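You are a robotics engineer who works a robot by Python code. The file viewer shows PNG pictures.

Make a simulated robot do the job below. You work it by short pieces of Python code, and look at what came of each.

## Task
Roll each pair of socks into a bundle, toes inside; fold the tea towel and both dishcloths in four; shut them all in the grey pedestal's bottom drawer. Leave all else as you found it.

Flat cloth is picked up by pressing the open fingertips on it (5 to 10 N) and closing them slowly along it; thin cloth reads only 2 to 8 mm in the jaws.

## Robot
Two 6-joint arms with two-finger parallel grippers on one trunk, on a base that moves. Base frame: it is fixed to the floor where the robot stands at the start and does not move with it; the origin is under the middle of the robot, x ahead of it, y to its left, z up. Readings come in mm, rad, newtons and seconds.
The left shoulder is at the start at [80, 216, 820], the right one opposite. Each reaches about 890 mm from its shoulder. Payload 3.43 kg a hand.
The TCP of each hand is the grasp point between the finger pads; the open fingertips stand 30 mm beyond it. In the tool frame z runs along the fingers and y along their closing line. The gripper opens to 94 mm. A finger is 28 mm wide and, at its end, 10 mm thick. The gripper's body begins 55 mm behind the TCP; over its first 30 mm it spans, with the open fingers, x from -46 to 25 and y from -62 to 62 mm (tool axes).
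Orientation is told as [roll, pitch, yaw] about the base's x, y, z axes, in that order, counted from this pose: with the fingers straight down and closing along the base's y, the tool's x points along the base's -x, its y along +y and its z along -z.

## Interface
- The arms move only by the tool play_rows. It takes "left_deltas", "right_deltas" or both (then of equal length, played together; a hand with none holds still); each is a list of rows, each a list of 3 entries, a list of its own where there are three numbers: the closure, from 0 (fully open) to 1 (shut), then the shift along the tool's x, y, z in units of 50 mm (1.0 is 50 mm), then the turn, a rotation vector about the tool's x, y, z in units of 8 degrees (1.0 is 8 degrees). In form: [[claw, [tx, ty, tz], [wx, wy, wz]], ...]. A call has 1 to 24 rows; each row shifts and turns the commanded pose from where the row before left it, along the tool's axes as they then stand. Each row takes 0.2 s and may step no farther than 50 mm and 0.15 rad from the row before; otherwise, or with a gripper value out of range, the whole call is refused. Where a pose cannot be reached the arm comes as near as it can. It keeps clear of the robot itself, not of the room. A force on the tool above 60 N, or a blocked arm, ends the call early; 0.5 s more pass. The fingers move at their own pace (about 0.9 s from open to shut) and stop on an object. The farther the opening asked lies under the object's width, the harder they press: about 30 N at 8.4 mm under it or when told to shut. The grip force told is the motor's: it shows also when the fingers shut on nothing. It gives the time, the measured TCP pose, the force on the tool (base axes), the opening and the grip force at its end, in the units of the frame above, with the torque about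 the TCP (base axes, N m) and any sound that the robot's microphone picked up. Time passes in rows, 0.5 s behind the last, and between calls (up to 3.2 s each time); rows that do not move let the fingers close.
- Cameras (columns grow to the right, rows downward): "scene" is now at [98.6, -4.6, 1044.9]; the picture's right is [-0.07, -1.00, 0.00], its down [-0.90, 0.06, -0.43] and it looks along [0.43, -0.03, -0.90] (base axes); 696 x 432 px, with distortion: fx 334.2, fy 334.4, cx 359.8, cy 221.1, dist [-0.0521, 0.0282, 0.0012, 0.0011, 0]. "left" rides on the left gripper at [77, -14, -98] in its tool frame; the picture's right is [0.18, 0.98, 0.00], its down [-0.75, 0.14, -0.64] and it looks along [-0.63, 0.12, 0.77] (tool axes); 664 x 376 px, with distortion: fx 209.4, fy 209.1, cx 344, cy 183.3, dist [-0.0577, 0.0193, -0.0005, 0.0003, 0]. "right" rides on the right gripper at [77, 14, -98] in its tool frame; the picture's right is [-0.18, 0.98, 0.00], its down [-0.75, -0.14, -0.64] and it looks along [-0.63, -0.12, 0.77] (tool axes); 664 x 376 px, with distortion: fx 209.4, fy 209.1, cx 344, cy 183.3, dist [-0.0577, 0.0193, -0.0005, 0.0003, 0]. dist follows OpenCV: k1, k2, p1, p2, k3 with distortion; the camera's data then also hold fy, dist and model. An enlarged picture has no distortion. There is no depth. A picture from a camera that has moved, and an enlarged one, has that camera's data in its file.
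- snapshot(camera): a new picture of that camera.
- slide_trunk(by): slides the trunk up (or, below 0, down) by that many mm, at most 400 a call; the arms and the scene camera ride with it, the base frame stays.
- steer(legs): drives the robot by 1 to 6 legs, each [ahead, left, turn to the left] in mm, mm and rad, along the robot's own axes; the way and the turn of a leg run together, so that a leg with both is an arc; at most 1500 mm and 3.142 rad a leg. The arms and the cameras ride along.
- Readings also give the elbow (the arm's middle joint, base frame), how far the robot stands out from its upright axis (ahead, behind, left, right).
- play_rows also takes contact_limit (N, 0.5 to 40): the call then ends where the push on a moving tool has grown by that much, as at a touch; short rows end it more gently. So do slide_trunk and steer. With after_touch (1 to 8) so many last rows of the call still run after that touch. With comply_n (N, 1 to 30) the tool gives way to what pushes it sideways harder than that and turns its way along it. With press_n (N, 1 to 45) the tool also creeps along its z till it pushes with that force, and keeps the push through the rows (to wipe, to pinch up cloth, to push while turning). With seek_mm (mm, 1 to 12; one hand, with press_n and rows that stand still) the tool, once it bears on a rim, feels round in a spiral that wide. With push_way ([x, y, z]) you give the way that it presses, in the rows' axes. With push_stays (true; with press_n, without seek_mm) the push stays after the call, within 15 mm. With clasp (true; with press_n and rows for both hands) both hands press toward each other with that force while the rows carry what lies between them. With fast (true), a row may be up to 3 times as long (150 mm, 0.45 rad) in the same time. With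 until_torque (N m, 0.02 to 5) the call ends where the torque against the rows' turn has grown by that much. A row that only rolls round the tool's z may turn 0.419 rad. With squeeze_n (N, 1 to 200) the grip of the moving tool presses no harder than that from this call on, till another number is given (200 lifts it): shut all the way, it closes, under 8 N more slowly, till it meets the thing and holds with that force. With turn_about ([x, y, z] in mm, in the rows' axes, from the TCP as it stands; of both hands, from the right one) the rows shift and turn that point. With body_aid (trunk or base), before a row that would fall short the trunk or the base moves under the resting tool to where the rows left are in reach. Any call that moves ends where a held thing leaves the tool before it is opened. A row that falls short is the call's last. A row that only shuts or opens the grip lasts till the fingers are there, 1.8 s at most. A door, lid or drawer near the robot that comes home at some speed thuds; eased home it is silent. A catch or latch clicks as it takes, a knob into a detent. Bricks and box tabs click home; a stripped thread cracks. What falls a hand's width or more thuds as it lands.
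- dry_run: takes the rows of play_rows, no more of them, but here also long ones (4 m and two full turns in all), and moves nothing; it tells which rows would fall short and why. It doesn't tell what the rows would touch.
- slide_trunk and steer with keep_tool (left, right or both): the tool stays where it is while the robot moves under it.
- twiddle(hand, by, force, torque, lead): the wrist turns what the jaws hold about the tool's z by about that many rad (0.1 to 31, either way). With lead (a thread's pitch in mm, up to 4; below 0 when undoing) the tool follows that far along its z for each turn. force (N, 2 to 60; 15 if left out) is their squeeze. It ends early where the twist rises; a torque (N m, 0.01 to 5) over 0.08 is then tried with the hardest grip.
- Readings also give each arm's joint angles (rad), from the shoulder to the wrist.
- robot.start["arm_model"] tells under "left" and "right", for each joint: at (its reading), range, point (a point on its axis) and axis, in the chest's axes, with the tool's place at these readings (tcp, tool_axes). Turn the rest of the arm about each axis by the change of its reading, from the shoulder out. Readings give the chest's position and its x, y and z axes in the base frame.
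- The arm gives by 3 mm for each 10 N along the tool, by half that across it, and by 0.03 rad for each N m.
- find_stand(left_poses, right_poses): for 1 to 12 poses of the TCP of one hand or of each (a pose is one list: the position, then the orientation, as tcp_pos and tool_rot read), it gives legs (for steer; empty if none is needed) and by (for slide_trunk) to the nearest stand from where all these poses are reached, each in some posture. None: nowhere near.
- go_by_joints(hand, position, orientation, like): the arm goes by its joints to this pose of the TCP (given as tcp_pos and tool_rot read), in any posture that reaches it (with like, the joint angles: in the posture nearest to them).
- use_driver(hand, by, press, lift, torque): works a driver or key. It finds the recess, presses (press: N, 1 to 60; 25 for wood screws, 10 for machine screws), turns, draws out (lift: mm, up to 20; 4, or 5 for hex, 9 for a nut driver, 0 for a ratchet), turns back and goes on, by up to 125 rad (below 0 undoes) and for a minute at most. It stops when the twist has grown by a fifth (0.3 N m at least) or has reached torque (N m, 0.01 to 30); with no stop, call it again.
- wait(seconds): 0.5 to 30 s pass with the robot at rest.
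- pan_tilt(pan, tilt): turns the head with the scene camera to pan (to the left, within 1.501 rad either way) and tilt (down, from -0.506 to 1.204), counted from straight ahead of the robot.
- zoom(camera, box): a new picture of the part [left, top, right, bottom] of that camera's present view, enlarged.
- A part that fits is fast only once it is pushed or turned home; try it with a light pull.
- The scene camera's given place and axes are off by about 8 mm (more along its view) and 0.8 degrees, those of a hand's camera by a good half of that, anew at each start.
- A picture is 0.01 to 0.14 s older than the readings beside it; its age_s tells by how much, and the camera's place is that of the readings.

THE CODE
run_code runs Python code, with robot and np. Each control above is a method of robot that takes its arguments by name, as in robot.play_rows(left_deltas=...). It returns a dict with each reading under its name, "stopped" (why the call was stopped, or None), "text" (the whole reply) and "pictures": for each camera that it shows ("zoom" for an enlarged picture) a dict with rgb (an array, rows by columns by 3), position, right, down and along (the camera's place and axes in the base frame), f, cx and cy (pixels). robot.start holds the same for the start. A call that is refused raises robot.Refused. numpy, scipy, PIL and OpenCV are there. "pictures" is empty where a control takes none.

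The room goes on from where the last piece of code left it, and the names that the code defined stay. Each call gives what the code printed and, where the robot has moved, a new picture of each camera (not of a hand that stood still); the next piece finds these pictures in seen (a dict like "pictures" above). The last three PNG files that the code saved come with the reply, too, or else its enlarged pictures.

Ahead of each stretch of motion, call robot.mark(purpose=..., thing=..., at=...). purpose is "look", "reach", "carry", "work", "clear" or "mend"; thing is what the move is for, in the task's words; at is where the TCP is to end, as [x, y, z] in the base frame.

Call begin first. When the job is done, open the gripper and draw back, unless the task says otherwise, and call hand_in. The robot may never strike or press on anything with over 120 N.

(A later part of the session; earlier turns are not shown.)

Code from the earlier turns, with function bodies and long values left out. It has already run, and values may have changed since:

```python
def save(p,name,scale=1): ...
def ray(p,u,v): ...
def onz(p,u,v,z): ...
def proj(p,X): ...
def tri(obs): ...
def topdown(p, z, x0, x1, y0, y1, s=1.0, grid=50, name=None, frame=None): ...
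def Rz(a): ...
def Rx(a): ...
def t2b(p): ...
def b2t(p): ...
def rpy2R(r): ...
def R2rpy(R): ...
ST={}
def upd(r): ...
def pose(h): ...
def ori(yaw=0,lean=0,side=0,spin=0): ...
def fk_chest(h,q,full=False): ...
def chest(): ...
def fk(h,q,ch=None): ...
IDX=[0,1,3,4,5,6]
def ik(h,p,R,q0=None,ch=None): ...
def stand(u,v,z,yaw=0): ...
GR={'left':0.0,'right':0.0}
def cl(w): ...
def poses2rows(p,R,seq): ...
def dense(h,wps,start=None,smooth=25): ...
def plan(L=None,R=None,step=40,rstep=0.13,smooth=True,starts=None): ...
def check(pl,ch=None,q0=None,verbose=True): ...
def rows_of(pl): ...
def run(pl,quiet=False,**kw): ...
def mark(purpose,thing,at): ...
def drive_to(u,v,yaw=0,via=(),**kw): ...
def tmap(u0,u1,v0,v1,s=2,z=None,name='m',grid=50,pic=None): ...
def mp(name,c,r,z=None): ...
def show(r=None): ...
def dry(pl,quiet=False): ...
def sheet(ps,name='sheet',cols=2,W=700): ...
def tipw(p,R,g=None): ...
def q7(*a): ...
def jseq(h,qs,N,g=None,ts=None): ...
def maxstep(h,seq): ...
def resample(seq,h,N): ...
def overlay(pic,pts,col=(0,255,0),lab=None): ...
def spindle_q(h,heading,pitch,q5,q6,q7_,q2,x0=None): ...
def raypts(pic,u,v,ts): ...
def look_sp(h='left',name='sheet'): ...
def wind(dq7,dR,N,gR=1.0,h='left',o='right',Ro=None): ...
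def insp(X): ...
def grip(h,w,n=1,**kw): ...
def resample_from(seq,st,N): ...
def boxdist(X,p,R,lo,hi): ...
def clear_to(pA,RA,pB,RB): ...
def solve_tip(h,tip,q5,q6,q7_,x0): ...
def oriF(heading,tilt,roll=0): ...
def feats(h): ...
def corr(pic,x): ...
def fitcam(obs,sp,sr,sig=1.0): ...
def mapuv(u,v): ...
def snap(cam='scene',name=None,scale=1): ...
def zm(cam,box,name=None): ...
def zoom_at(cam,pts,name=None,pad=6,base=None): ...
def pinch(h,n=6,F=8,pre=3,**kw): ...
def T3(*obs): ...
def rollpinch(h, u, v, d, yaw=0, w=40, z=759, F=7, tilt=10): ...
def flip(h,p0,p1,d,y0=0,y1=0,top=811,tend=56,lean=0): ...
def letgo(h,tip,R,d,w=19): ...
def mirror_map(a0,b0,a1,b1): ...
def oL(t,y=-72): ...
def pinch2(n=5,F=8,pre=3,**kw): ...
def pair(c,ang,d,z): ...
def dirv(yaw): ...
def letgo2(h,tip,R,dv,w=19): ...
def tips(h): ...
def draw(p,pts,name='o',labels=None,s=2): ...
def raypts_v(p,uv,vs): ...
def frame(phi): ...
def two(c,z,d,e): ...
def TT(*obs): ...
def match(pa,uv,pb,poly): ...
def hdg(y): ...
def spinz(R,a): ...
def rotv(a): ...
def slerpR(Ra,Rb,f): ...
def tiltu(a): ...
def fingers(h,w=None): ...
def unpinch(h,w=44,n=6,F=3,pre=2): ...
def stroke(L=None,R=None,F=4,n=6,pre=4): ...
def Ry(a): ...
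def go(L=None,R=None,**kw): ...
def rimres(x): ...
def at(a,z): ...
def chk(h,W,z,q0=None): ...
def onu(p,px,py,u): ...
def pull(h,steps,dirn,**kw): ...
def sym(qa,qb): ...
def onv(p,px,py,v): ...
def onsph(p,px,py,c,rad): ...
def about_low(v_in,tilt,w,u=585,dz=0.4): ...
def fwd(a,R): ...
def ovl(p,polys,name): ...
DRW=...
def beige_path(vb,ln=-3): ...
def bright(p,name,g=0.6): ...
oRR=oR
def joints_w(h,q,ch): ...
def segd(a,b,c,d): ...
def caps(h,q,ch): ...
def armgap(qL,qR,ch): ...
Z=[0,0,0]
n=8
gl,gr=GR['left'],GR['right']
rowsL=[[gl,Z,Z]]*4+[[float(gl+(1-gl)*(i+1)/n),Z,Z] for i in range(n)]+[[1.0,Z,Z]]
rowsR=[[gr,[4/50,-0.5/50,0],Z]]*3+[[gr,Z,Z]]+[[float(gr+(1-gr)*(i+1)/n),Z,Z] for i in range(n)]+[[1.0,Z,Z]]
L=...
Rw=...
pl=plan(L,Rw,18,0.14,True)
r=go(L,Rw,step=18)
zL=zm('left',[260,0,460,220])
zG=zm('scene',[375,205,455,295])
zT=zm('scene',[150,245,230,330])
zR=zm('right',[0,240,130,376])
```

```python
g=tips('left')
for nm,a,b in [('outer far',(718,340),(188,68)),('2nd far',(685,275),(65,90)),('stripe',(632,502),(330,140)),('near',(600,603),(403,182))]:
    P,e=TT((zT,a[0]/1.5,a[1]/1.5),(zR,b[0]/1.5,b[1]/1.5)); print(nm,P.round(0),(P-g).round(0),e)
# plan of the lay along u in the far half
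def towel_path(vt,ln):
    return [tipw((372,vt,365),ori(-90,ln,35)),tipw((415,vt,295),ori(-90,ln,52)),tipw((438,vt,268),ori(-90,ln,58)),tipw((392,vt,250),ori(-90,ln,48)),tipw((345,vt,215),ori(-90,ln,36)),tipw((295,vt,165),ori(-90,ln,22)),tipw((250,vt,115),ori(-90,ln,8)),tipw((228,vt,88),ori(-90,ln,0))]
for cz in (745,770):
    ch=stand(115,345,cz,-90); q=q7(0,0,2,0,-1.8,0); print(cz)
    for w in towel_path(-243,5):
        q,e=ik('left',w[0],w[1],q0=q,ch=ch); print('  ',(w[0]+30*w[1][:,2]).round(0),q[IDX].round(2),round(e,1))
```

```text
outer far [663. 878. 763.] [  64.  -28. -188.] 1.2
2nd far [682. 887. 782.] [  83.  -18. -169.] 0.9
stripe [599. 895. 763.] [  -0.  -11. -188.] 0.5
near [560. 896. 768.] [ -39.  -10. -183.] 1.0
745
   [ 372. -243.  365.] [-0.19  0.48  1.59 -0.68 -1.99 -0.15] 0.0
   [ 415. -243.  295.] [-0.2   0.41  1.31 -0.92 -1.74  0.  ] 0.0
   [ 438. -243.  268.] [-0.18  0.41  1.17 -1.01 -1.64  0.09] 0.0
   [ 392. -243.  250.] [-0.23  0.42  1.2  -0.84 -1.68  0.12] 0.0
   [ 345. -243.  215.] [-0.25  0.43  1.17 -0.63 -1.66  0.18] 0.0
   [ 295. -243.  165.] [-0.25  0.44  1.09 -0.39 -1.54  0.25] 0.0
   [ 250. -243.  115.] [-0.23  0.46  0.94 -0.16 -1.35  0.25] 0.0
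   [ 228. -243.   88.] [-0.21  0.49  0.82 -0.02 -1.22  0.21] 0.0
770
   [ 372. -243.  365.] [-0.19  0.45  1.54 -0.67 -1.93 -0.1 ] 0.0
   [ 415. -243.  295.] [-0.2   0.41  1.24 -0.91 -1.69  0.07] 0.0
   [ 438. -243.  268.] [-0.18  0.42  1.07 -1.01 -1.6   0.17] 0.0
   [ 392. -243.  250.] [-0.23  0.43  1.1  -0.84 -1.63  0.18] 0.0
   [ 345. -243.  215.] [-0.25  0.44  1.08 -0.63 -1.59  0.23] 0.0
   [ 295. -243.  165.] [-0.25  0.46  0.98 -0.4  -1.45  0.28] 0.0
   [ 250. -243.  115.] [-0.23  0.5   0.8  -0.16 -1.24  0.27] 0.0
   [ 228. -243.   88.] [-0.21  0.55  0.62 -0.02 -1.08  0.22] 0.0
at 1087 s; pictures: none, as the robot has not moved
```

```python
mark('carry','tea towel and grey socks',(340,-120,1015))
L=[tipw((615,880,978),ori(0,8,12)),tipw((645,780,988),ori(0,9,22)),tipw((668,680,990),ori(0,9,30))]
Rw=[tipw((722,272,880),fwd(2,ori(169))),tipw((700,250,930),fwd(6,ori(164))),tipw((680,235,968),fwd(9,ori(160)))]
pl=plan(L,Rw,22,0.14,True); check(pl)
r=go(L,Rw,step=22,quiet=True)
r=drive_to(103,345,-90,via=[(128,425,-40)])
print(tips('left'),tips('right'),ST['left_grip_width'],ST['right_grip_width'],chest()[0], r.get('stopped'),ST['stands out'])
zz=zm('scene',[255,255,385,385]); ovl(zz,DRW,'ov')
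```

```text
left 13 rows; max err 0.0 at 6 min [-0.24  0.01  1.96 -0.59 -1.95 -0.63] max [ 0.61  0.1   2.1  -0.07 -1.86 -0.04] end [-0.24  0.08  1.97 -0.59 -1.95 -0.04]
right 13 rows; max err 0.0 at 0 min [-0.14  0.11  1.36 -0.01 -1.92 -2.85] max [-0.04  0.29  1.97  0.   -1.64 -2.76] end [-0.04  0.11  1.97 -0.01 -1.92 -2.76]
STOPPED: stopped in leg 2: the robot was blocked (base on something outside, ahead, 0.27 m up); the commanded pose is now the measured one
  | stops so far: 1
  | stopped in leg 2: the robot was blocked (base on something outside, ahead, 0.27 m up); the commanded pose is now the measured one
left p [ 358.9  -99.5 1015.6] z [ 0.51 -0.13 -0.85] y [0.86 0.06 0.51] F [ 0.7 -1.6 -1.8] w 4.0 g 30.0 q [-0.25  0.07  1.98 -0.6  -1.95 -0.04]
right p [ -68.8 -144.1  997.2] z [ 0.02 -0.15 -0.99] y [-0.96  0.27 -0.06] F [ 0.1 -0.3 -0.6] w 20.2 g 24.4 q [-0.04  0.11  1.97  0.   -1.92 -2.76]
t 1100.8 chest [ 102.  349. 1435.] hd -1.514
[ 374.16  -103.301  990.063] [ -68.333 -148.693  967.556] 4.0 20.2 [ 101.73   349.026 1434.8  ] stopped in leg 2: the robot was blocked (base on something outside, ahead, 0.27 m up); the commanded pose is now the measured one [560.0, 410.0, 370.0, 360.0]
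at 1101 s; pictures: scene, right, left, ov.png
```

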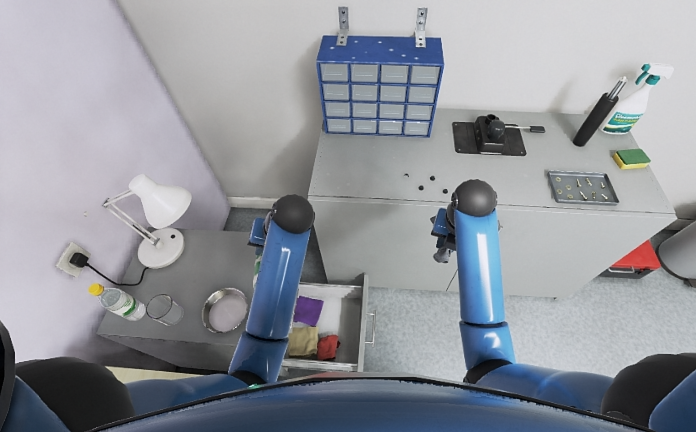

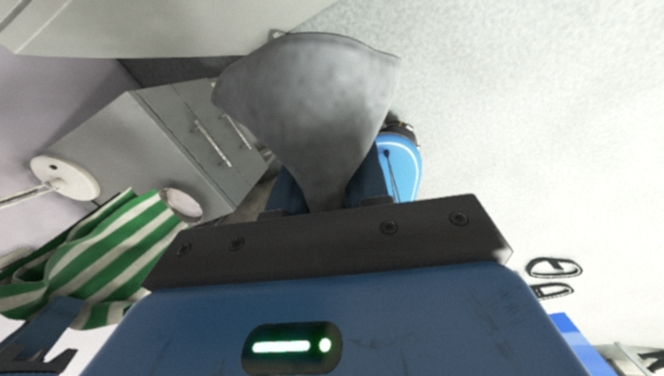

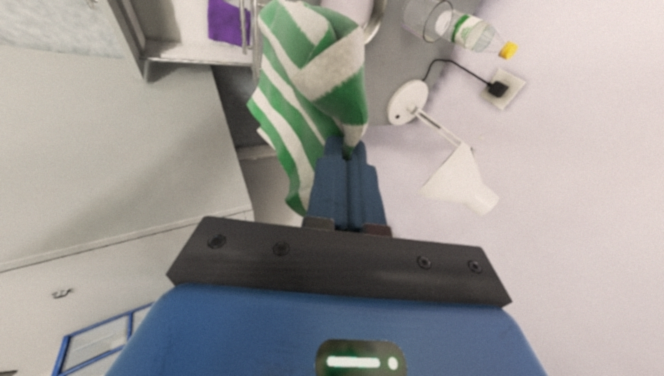

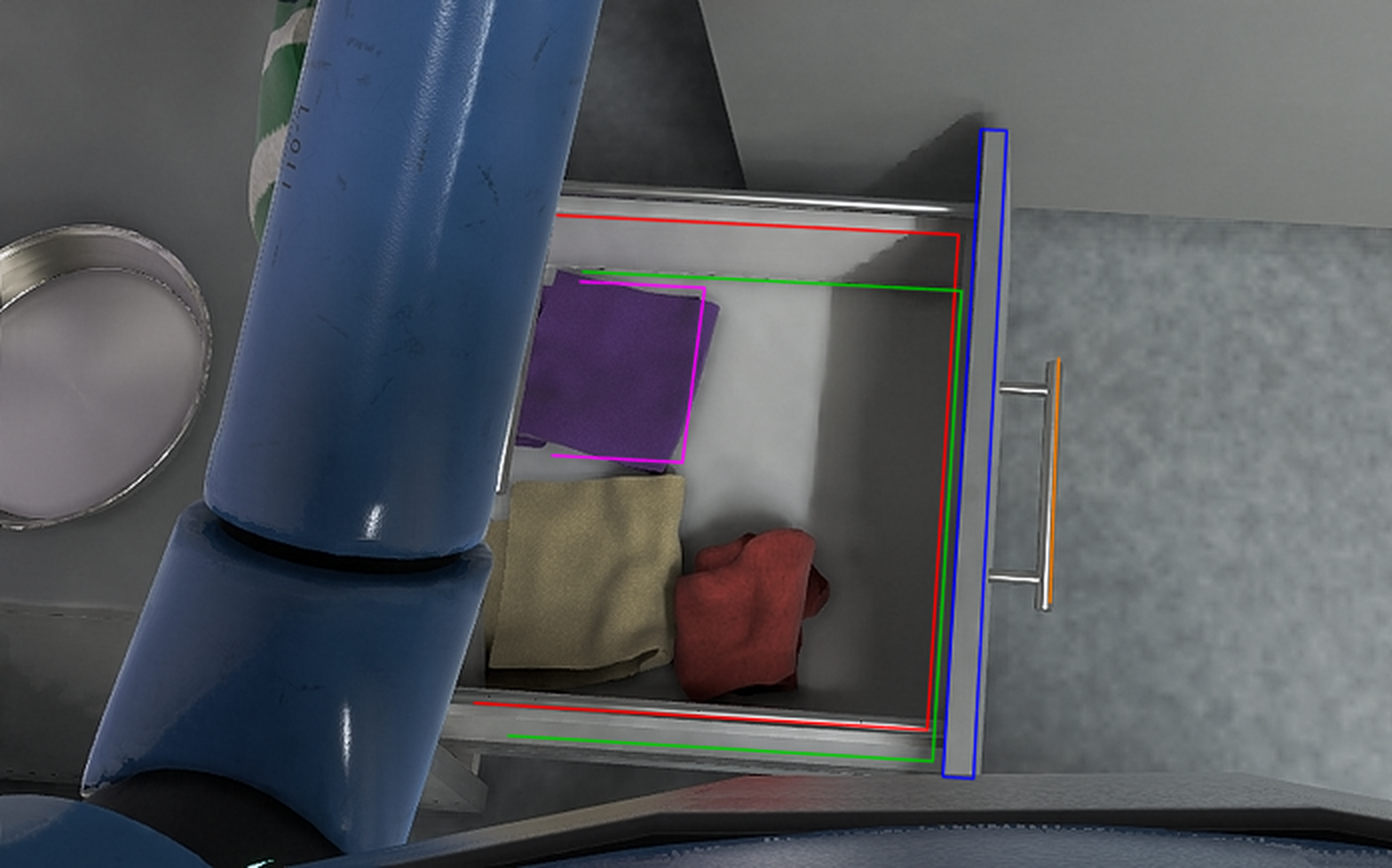

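```python
print(r['text'][:1500])
z1=zm('right',[365,90,465,210]); bright(z1,'z1',0.9)
z2=zm('scene',[330,340,400,400]); bright(z2,'z2',0.9)
```

```text
t: 1100.8
left_tcp_pos: [370.9, -33.6, 1015.6]
left_tool_rot: [0.536, -0.141, -1.405]
left_ft_force: [1.0, -1.4, -1.8]
left_wrist_torque: [0.09, -0.03, 0.24]
left_grip_width: 4.0
left_finger_force: 30.0
left_joint angles: [-0.246, 0.072, 0.0, 1.981, -0.597, -1.946, -0.042]
left_elbow: [267.0, 273.0, 1076.0]
right_tcp_pos: [-41.9, -154.1, 997.2]
right_tool_rot: [-0.058, 0.143, 1.468]
right_ft_force: [0.2, -0.3, -0.6]
right_wrist_torque: [0.07, 0.17, 0.03]
right_grip_width: 20.2
right_finger_force: 24.4
right_joint angles: [-0.04, 0.108, 0.0, 1.97, 0.0, -1.922, -2.765]
right_elbow: [-131.0, 162.0, 1079.0]
trunk travel left (down, up): [-766.0, 74.0]
robot x, y, heading: [36.8, 363.1, -1.334]
stands out: [560.0, 410.0, 370.0, 360.0]
chest position: [37.6, 361.6, 1434.8]
chest axes: [[0.2359, -0.9718, -0.0008], [0.9718, 0.2359, 0.0011], [-0.0009, -0.001, 1.0]]
head pan, tilt: [0.002, 1.0]
stops so far: 1
stopped in leg 2: the robot was blocked (base on something outside, ahead, 0.27 m up); the commanded pose is now the measured one
at 1105 s; pictures: z1.png, z2.png
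```

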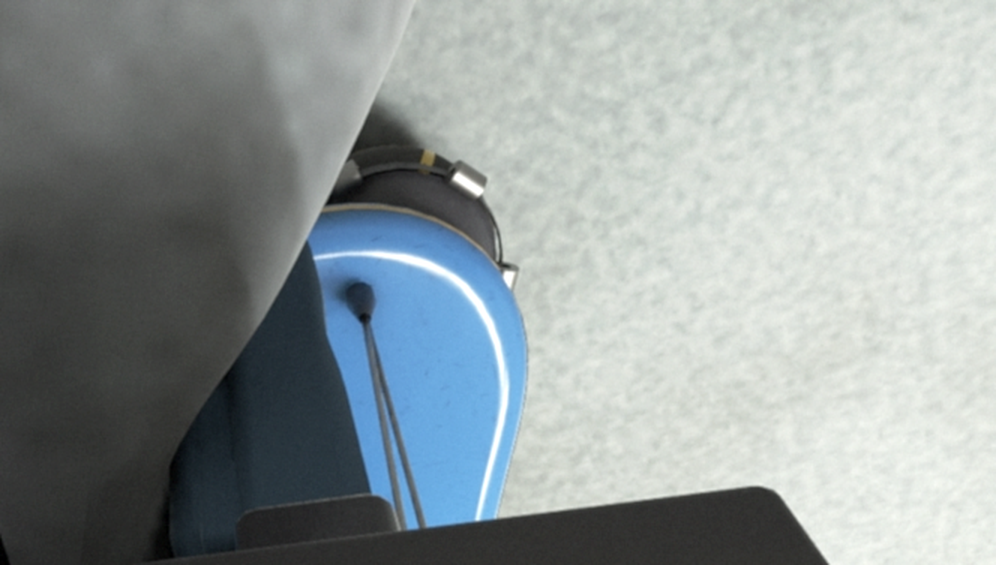

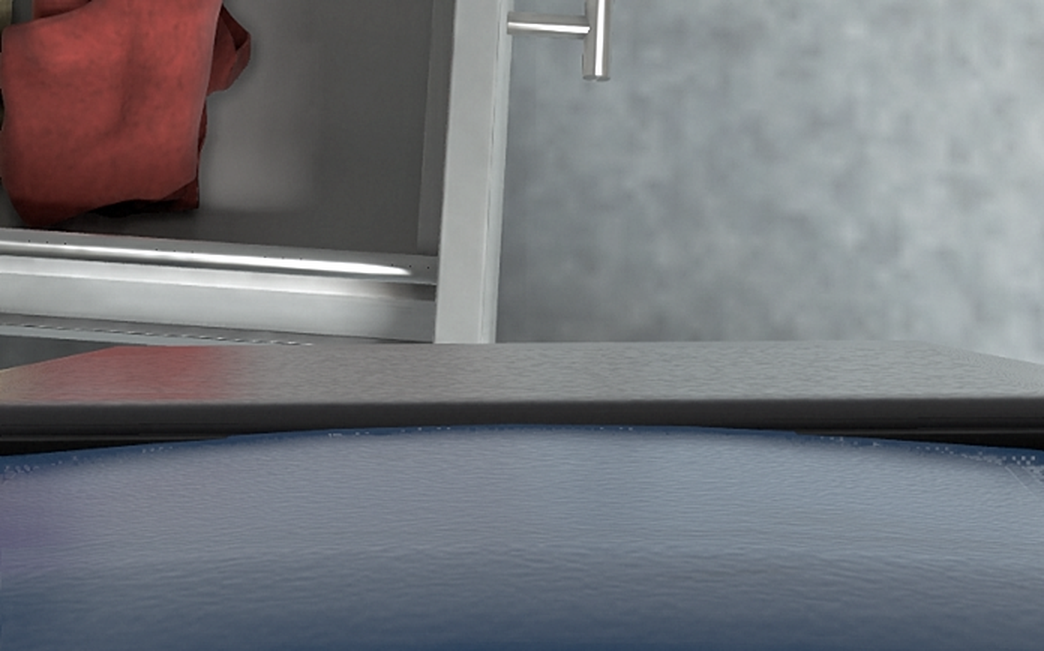

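```python
mark('mend','base clear of the drawer',(322,-109,1015))
r=drive_to(92,353,-90)
print(tips('left'),tips('right'),chest()[0], r.get('stopped'))
zL=zm('left',[220,0,440,230]); bright(zL,'zL',0.9)
zR=zm('right',[0,150,230,340]); bright(zR,'zR',0.8)
```

```text
| stops so far: 1
left p [ 322.9 -110.  1016.1] z [ 0.5  -0.16 -0.85] y [0.86 0.01 0.51] F [1.1 0.8 0.2] w 4.0 g 30.1 q [-0.25  0.07  1.98 -0.6  -1.95 -0.04]
right p [-106.5 -130.3  997.4] z [ 0.01 -0.16 -0.99] y [-0.94  0.32 -0.06] F [ 1.1  0.8 -0.7] w 20.2 g 25.1 q [-0.04  0.11  1.97  0.   -1.92 -2.76]
t 1106.3 chest [  92.  353. 1435.] hd -1.569
[ 337.942 -114.762  990.571] [-106.254 -135.007  967.765] [  91.605  352.597 1434.8  ] None
at 1107 s; pictures: scene, right, left, zL.png, zR.png
```

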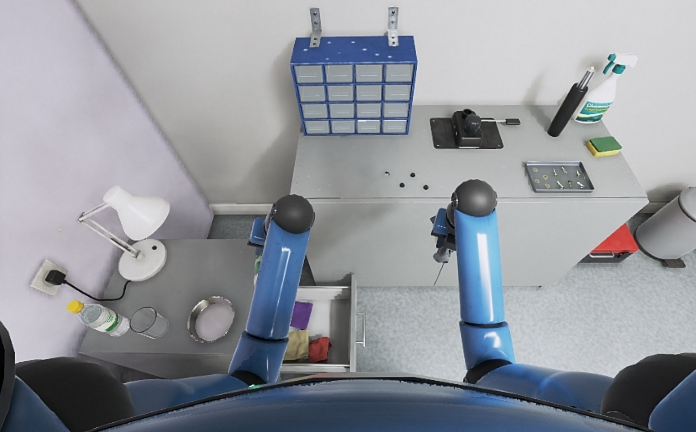

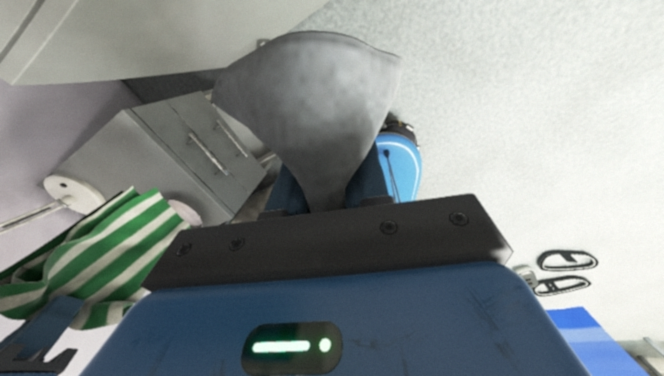

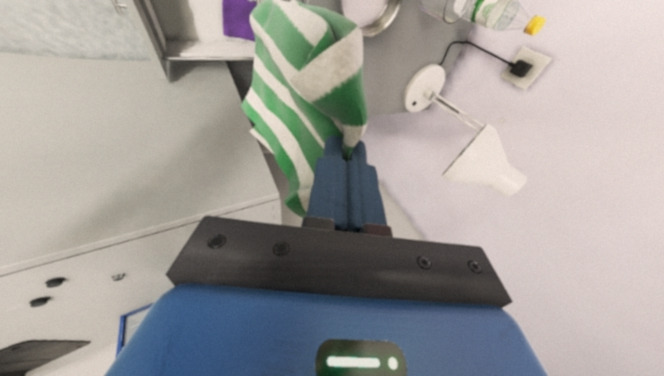

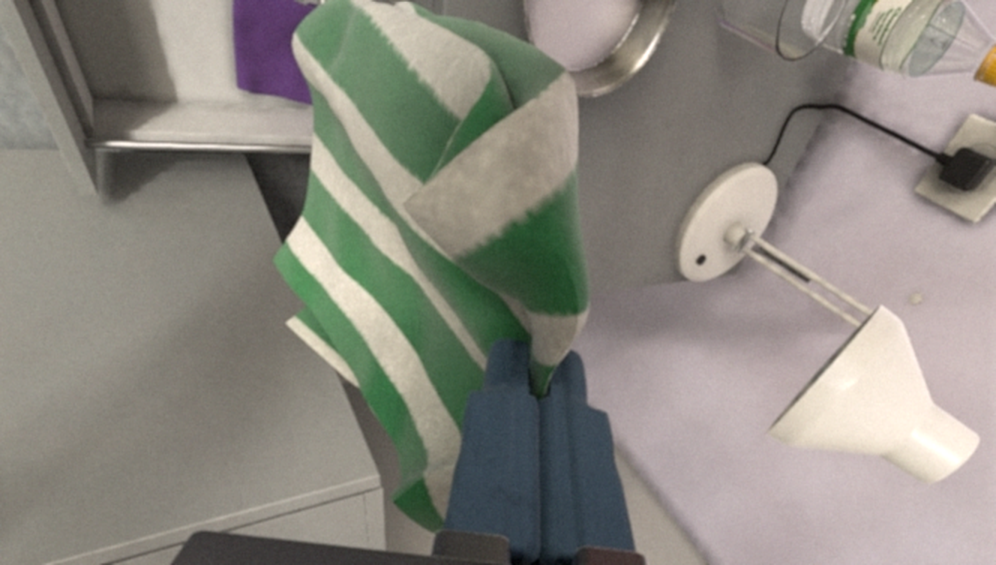

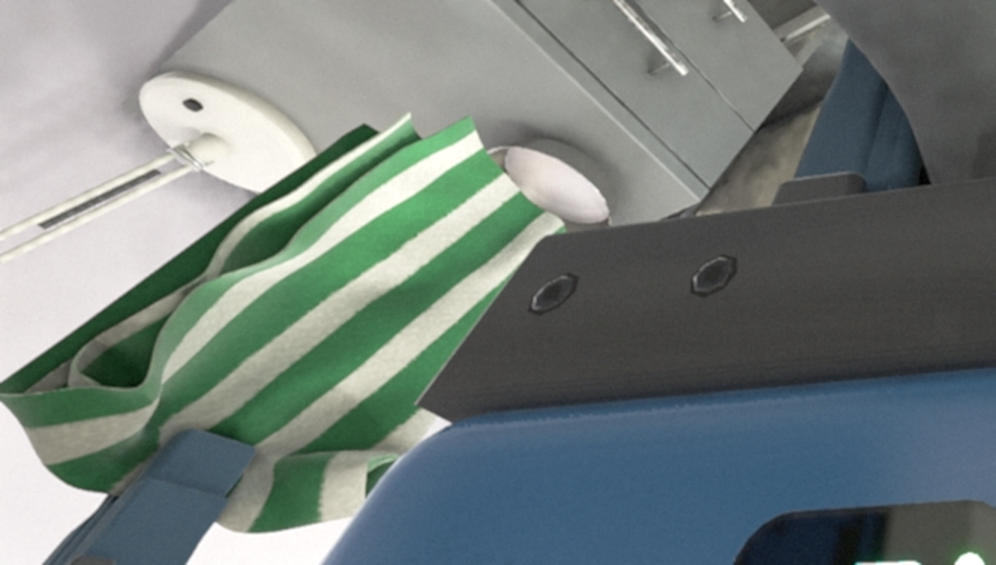

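```python
g=tips('left')
for nm,a,b in [('outer far',(275,261),(470,117)),('2nd far',(287,322),(410,113))]:
    P,e=TT((zL,a[0]/1.5,a[1]/1.5),(zR,b[0]/1.5,b[1]/1.5)); print(nm,P.round(0),(P-g).round(0),e)
print('near bottom',(b2t(onz(zL,295/1.5,45/1.5,g[2]-185))-g).round(0))
print('far top-layer',[(b2t(onz(zR,365/1.5,123/1.5,g[2]-d))-g).round(0) for d in (165,175,185)])
for cz in (755,770):
    ch=stand(92,353,cz,-90); q=q7(0,0,2,0,-1.8,0); print(cz)
    for w in towel_path(-236,5):
        q,e=ik('left',w[0],w[1],q0=q,ch=ch); print('  ',(w[0]+30*w[1][:,2]).round(0),q[IDX].round(2),round(e,1))
    q=q7(-0.8,0.4,1,0,-1.3,-2.3)
    for t_,R_ in [((222,-80,76),oRR(90,5,-6)),((222,-80,76),oRR(90,7,-4)),((222,-85,76),oRR(90,8,0))]:
        w=tipw(t_,R_); q,e=ik('right',w[0],w[1],q0=q,ch=ch); print('  R',t_,q[IDX].round(2),round(e,1))
```

```text
outer far [ 293. -173.  812.] [ -45.  -59. -178.] 0.4
2nd far [ 290. -193.  836.] [ -48.  -79. -155.] 0.4
near bottom [ -20.   33. -185.]
far top-layer [array([   4.,  -89., -165.]), array([  22.,  -90., -175.]), array([  39.,  -91., -185.])]
755
   [ 372. -236.  365.] [-0.14  0.46  1.58 -0.67 -1.94 -0.17] 0.0
   [ 415. -236.  295.] [-0.16  0.4   1.3  -0.92 -1.68 -0.  ] 0.0
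   [ 438. -236.  268.] [-0.14  0.4   1.14 -1.01 -1.59  0.09] 0.0
   [ 392. -236.  250.] [-0.18  0.41  1.18 -0.84 -1.63  0.11] 0.0
   [ 345. -236.  215.] [-0.2   0.42  1.16 -0.63 -1.61  0.16] 0.0
   [ 295. -236.  165.] [-0.2   0.43  1.07 -0.39 -1.5   0.21] 0.0
   [ 250. -236.  115.] [-0.18  0.46  0.91 -0.16 -1.31  0.21] 0.0
   [ 228. -236.   88.] [-0.16  0.49  0.77 -0.02 -1.18  0.17] 0.0
  R (222, -80, 76) [-0.84  0.54  0.65 -0.14 -1.21 -2.25] 0.0
  R (222, -80, 76) [-0.84  0.48  0.75 -0.15 -1.2  -2.25] 0.0
  R (222, -85, 76) [-0.82  0.43  0.84 -0.11 -1.17 -2.29] 0.0
770
   [ 372. -236.  365.] [-0.14  0.44  1.55 -0.66 -1.91 -0.14] 0.0
   [ 415. -236.  295.] [-0.16  0.4   1.25 -0.91 -1.66  0.03] 0.0
   [ 438. -236.  268.] [-0.14  0.41  1.08 -1.01 -1.56  0.14] 0.0
   [ 392. -236.  250.] [-0.18  0.42  1.12 -0.84 -1.6   0.14] 0.0
   [ 345. -236.  215.] [-0.2   0.42  1.1  -0.63 -1.57  0.19] 0.0
   [ 295. -236.  165.] [-0.2   0.44  1.   -0.4  -1.45  0.24] 0.0
   [ 250. -236.  115.] [-0.18  0.48  0.83 -0.16 -1.25  0.22] 0.0
   [ 228. -236.   88.] [-0.16  0.53  0.66 -0.02 -1.1   0.17] 0.0
  R (222, -80, 76) [-0.84  0.6   0.47 -0.15 -1.1  -2.23] 0.0
  R (222, -80, 76) [-0.84  0.52  0.62 -0.15 -1.12 -2.23] 0.0
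  R (222, -85, 76) [-0.82  0.46  0.73 -0.11 -1.09 -2.28] 0.0
at 1107 s; pictures: none, as the robot has not moved
```

```python
mark('carry','tea towel',(323,-110,351))
r=upd(robot.slide_trunk(by=-400)); print(r['stopped'],chest()[0])
r=upd(robot.slide_trunk(by=770-chest()[0][2])); print(r['stopped'],chest()[0],tips('left'),tips('right'),ST['left_grip_width'],ST['right_grip_width'])
z2=zm('scene',[270,300,430,400]); bright(z2,'z2',0.9)
zz=zm('scene',[200,170,380,370]); ovl(zz,DRW,'ov')
```

```text
None [  93.591  352.337 1035.4  ]
None [ 93.627 352.534 770.   ] [ 339.893 -114.924  326.04 ] [-104.832 -135.57   303.765] 4.0 20.2
at 1117 s; pictures: scene, right, left, z2.png, ov.png
```

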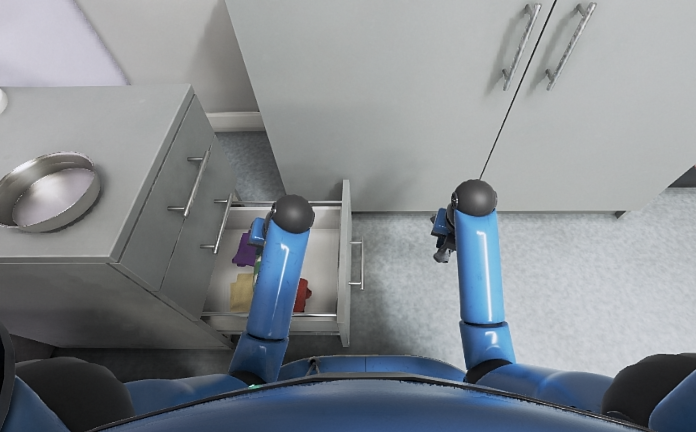

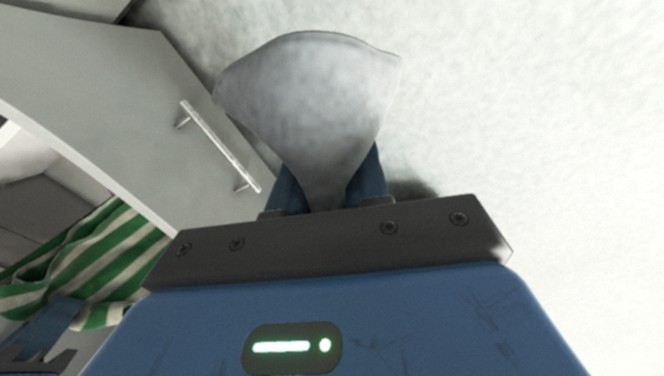

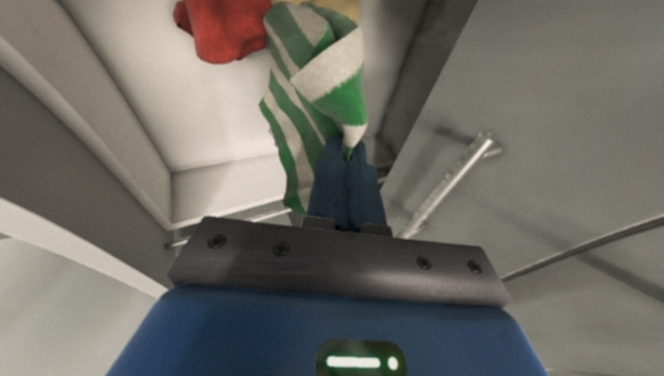

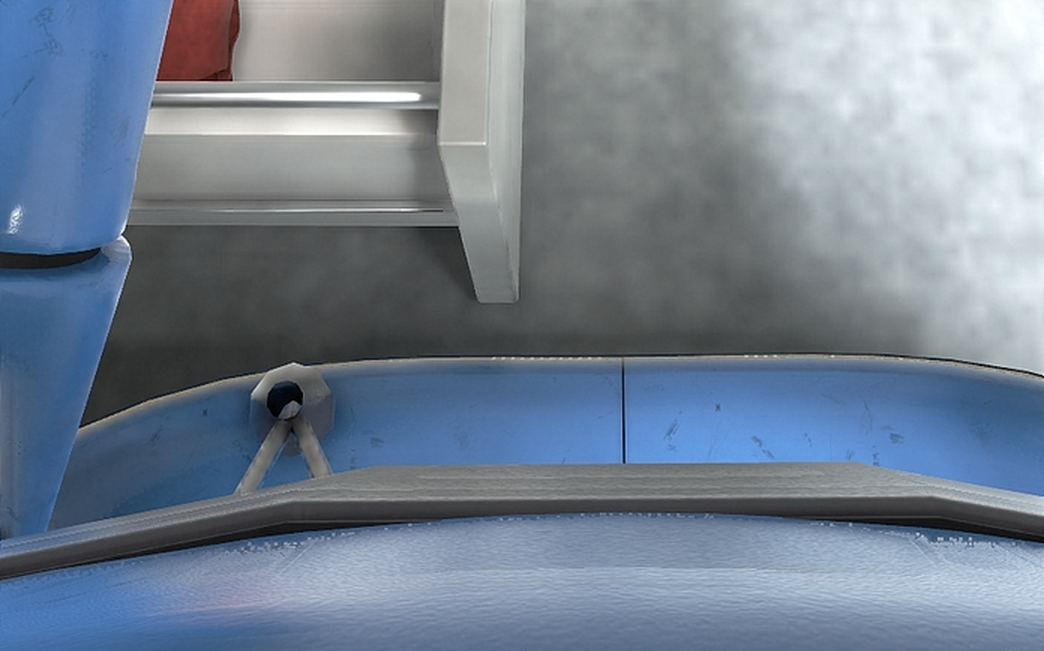

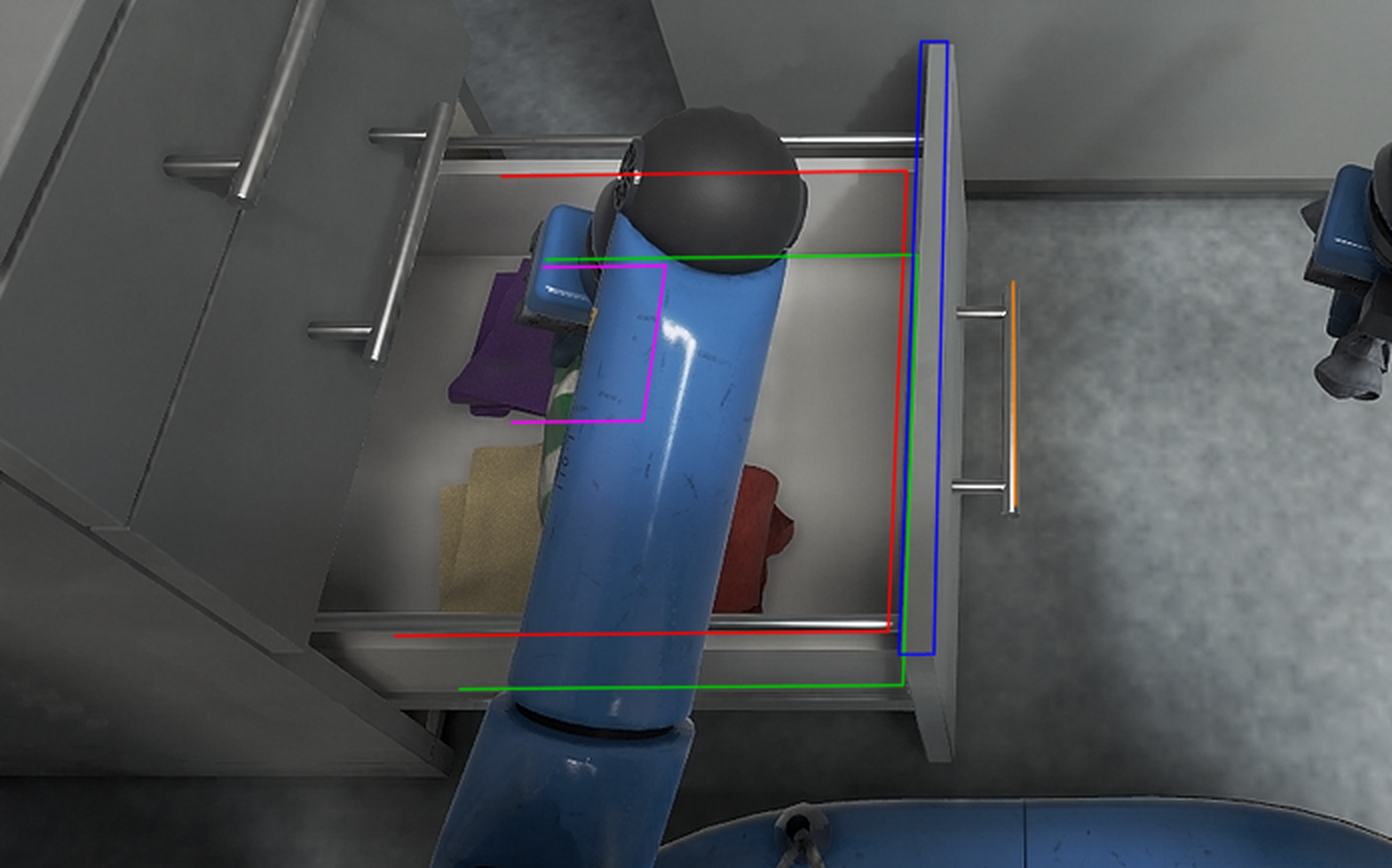

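```python
print(tips('left'),tips('right'),chest()[0],ST['left_grip_width'],ST['right_grip_width'])
vt=-241
mark('carry','tea towel',(415,vt,297))
L=[tipw((352,-175,326),ori(-90,7,34)),tipw((382,-228,312),ori(-90,4,43)),tipw((415,vt,290),ori(-90,3,51)),tipw((436,vt,277),ori(-90,3,55))]
pl=plan(L,None,18,0.14,True); check(pl)
def bar_gap(p,Rm):
    B=np.linspace([427,-87,369],[427,-253,369],30); B2=np.linspace([427,-87,515],[427,-253,515],30)
    return round(min(min(boxdist(X,p,Rm,[-27,-55,-135],[27,55,-52]),boxdist(X,p,Rm,[-15,-22,-55],[15,22,30]),boxdist(X,p,Rm,[-45,-45,-250],[45,45,-135])) for X in np.vstack([B,B2]))-6)
print([bar_gap(a[0],a[1]) for a in pl['left']])
assert min(bar_gap(a[0],a[1]) for a in pl['left'])>10
r=go(L,None,step=18)
zL=zm('left',[170,0,450,240]); bright(zL,'zL',0.8)
z2=zm('scene',[215,195,335,320]); bright(z2,'z2',0.7)
```

```text
[ 339.893 -114.924  326.04 ] [-104.832 -135.57   303.765] [ 93.627 352.534 770.   ] 4.0 20.2
left 11 rows; max err 0.0 at 8 min [-0.23  0.12  1.09 -0.96 -1.93 -0.07] max [-0.13  0.45  1.92 -0.61 -1.61  0.1 ] end [-0.13  0.45  1.09 -0.96 -1.61  0.1 ]
[66, 63, 60, 56, 52, 48, 44, 42, 41, 31, 19]
  | stops so far: 1
left p [ 411.4 -239.3  292.7] z [ 0.81 -0.05 -0.58] y [0.58 0.   0.82] F [ 3.  -0.2 -0.8] w 4.0 g 29.4 q [-0.13  0.44  1.09 -0.95 -1.6   0.1 ]
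right p [-105.1 -130.8  332.4] z [ 0.01 -0.16 -0.99] y [-0.94  0.32 -0.06] F [0.5 0.8 0.9] w 20.2 g 24.8 q [-0.04  0.11  1.97  0.   -1.92 -2.76]
t 1119.5 chest [ 94. 352. 770.] hd -1.569
at 1120 s; pictures: scene, left, zL.png, z2.png
```

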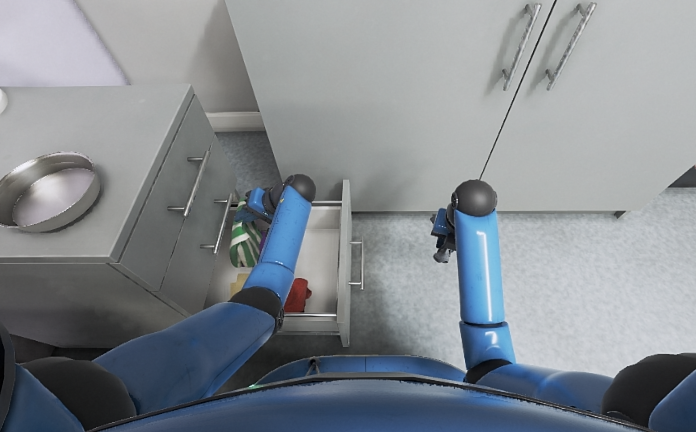

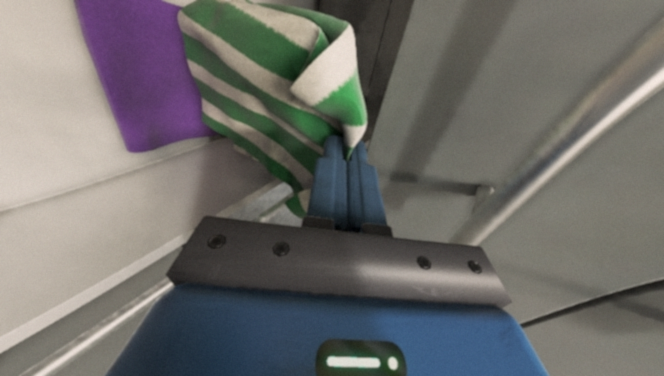

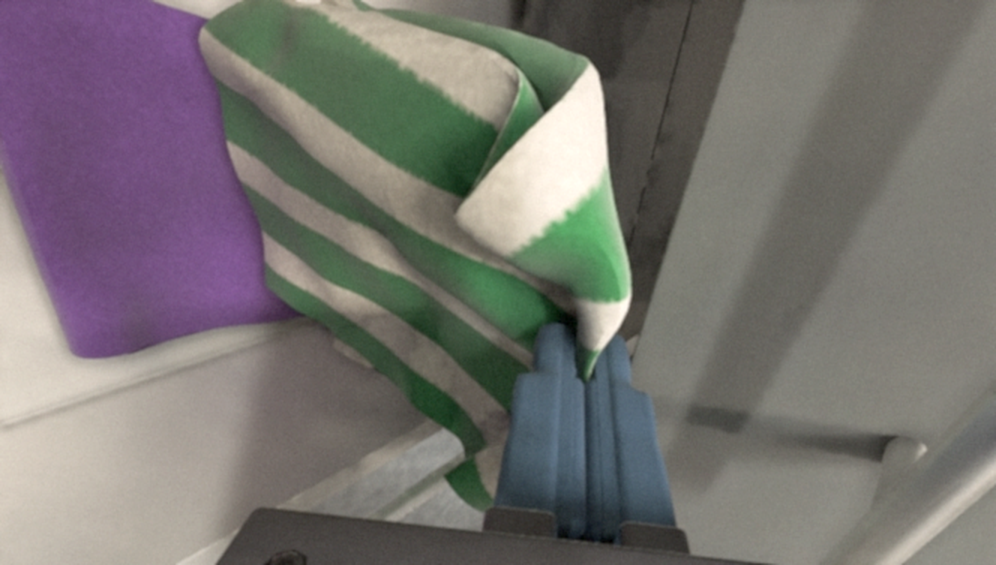

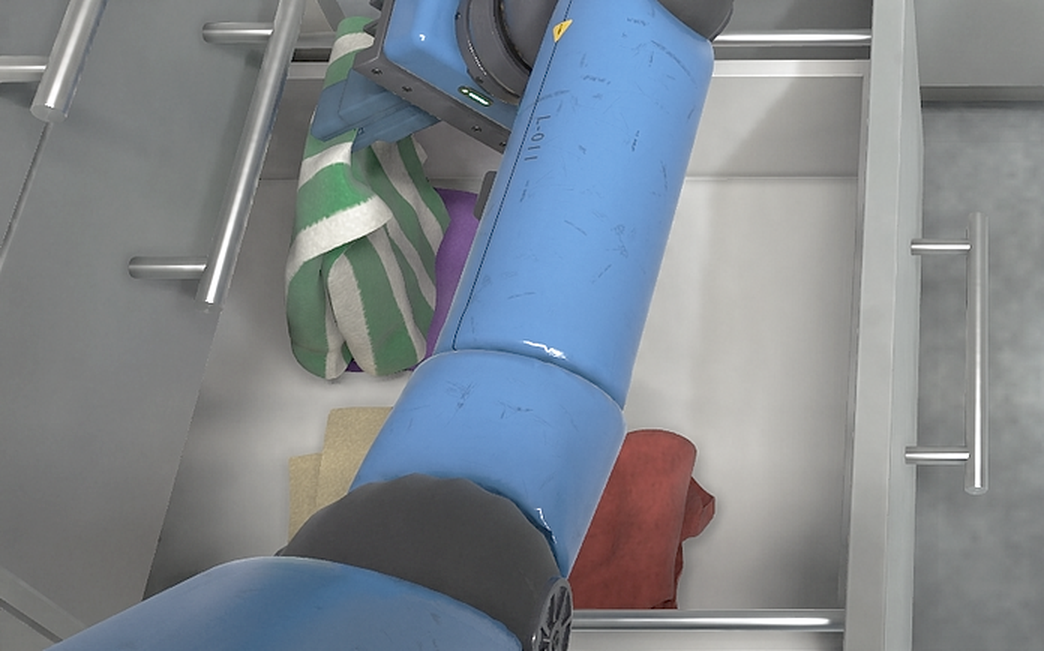

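```python
g=tips('left'); print(g)
for nm,a,b in [('outer far',(267,283),(449,222)),('near white',(205,45),(424,345)),('2nd far',(333,343),(425,155))]:
    P,e=TT((zL,a[0]/1.5,a[1]/1.5),(z2,b[0]/1.5,b[1]/1.5)); print(nm,P.round(0),(P-g).round(0),e)
for nm,b in [('top near corner',(328,380)),('bottom near corner',(385,376))]:
    print(nm,[b2t(onz(z2,b[0]/1.5,b[1]/1.5,z)).round(0) for z in (90,110,130)])
```

```text
[ 435.847 -240.872  275.38 ]
outer far [ 433. -291.   90.] [  -3.  -50. -185.] 1.5
near white [ 426. -194.  111.] [  -9.   47. -165.] 0.4
2nd far [ 444. -317.  123.] [   8.  -76. -153.] 1.5
top near corner [array([ 487., -182.,   90.]), array([ 478., -172.,  110.]), array([ 470., -163.,  130.])]
bottom near corner [array([ 453., -184.,   90.]), array([ 446., -174.,  110.]), array([ 438., -165.,  130.])]
at 1120 s; pictures: none, as the robot has not moved
```

```python
mark('carry','tea towel',(325,vt,245))
L=[tipw((424,vt,260),ori(-90,4,53)),tipw((380,vt,248),ori(-90,4,43)),tipw((335,vt,220),ori(-90,3,30))]
r=go(L,None,step=12)
zL=zm('left',[200,0,450,240]); bright(zL,'zL',0.8)
z2=zm('scene',[215,195,335,320]); bright(z2,'z2',0.7)
```

```text
| stops so far: 1
left p [ 319.6 -239.2  245.2] z [ 0.5  -0.05 -0.86] y [0.86 0.   0.5 ] F [ 1.9 -0.5  2. ] w 4.0 g 30.3 q [-0.18  0.46  1.11 -0.53 -1.61  0.16]
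right p [-105.  -130.8  332.3] z [ 0.01 -0.16 -0.99] y [-0.94  0.32 -0.06] F [0.5 0.8 1. ] w 20.2 g 24.6 q [-0.04  0.11  1.97 -0.   -1.92 -2.76]
t 1122.8 chest [ 94. 352. 770.] hd -1.569
at 1124 s; pictures: scene, left, zL.png, z2.png
```

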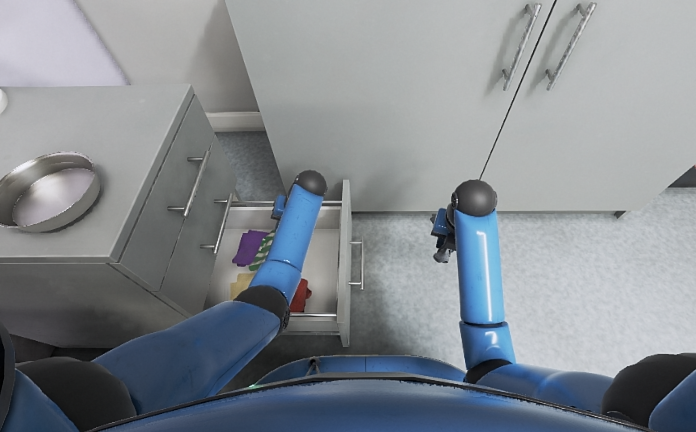

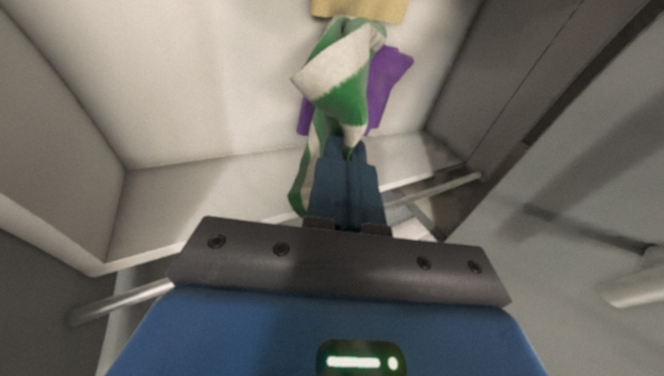

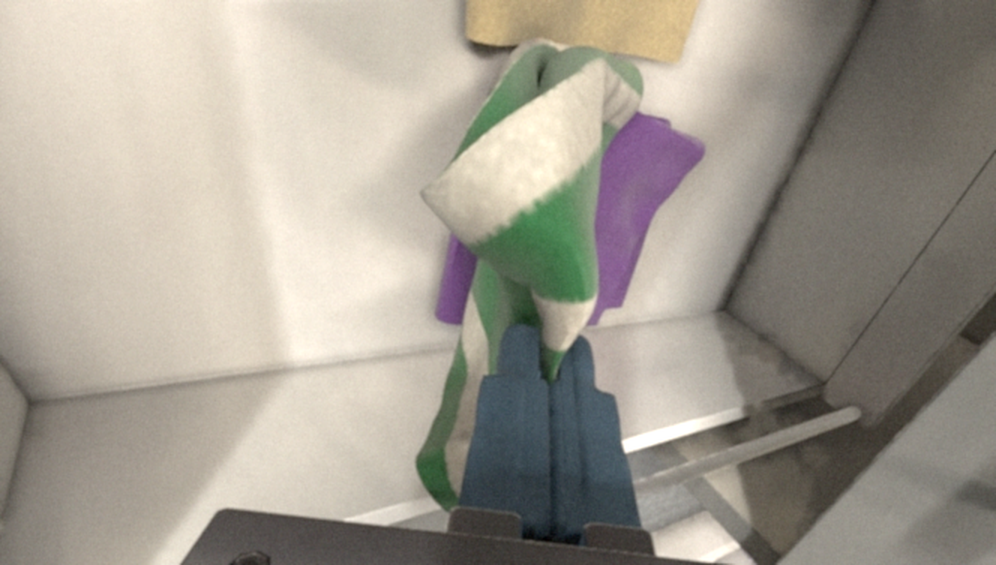

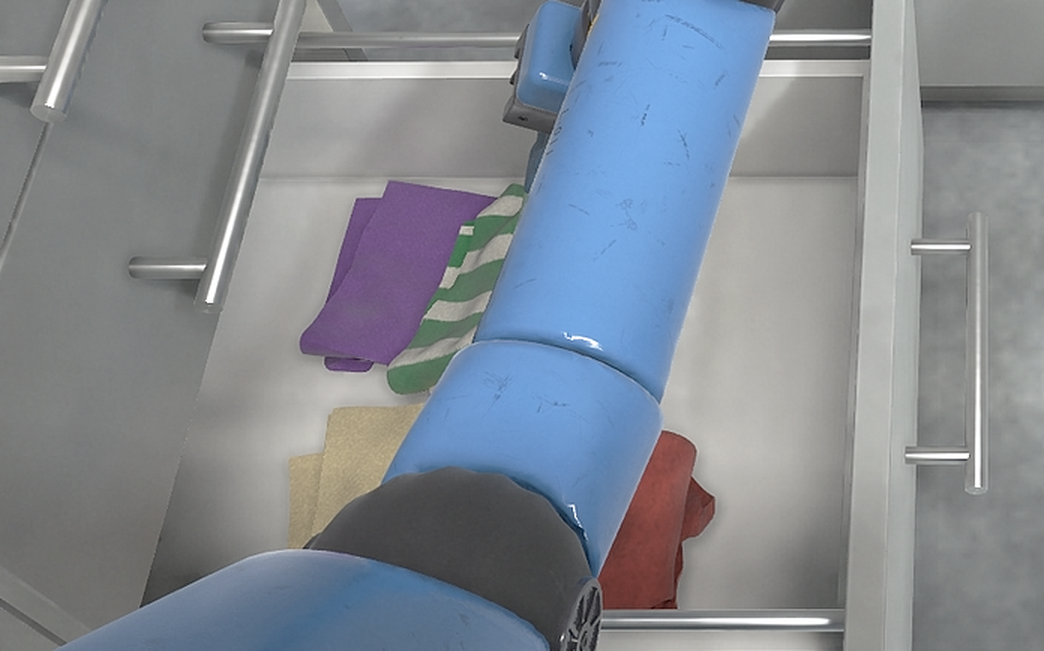

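```python
mark('carry','tea towel',(220,-246,114))
L=[tipw((297,-244,185),ori(-90,3,19)),tipw((260,-246,143),ori(-90,3,8)),tipw((232,-246,106),ori(-90,2,0)),tipw((217,-246,84),ori(-90,2,-4))]
pl=plan(L,None,12,0.14,True); check(pl)
r=go(L,None,step=12)
zL=zm('left',[250,0,600,250]); bright(zL,'zL',0.8)
z2=zm('scene',[225,195,355,320]); bright(z2,'z2',0.7)
```

```text
left 14 rows; max err 1.7 at 13 min [-0.18  0.46  0.22 -0.48 -1.59  0.1 ] max [-0.15  0.75  1.09  0.08 -0.92  0.19] end [-0.15  0.75  0.22  0.08 -0.92  0.1 ]
  | stops so far: 1
left p [ 220.2 -244.5  114.9] z [-0.07 -0.04 -1.  ] y [ 1.   -0.01 -0.07] F [ 1.8 -1.7  0.4] w 4.0 g 29.9 q [-0.15  0.74  0.25  0.08 -0.93  0.1 ]
right p [-105.  -130.8  332.3] z [ 0.01 -0.16 -0.99] y [-0.94  0.32 -0.06] F [0.5 0.9 1.1] w 20.2 g 24.8 q [-0.04  0.11  1.97  0.   -1.92 -2.76]
t 1127.3 chest [ 94. 352. 770.] hd -1.569
at 1127 s; pictures: scene, left, zL.png, z2.png
```

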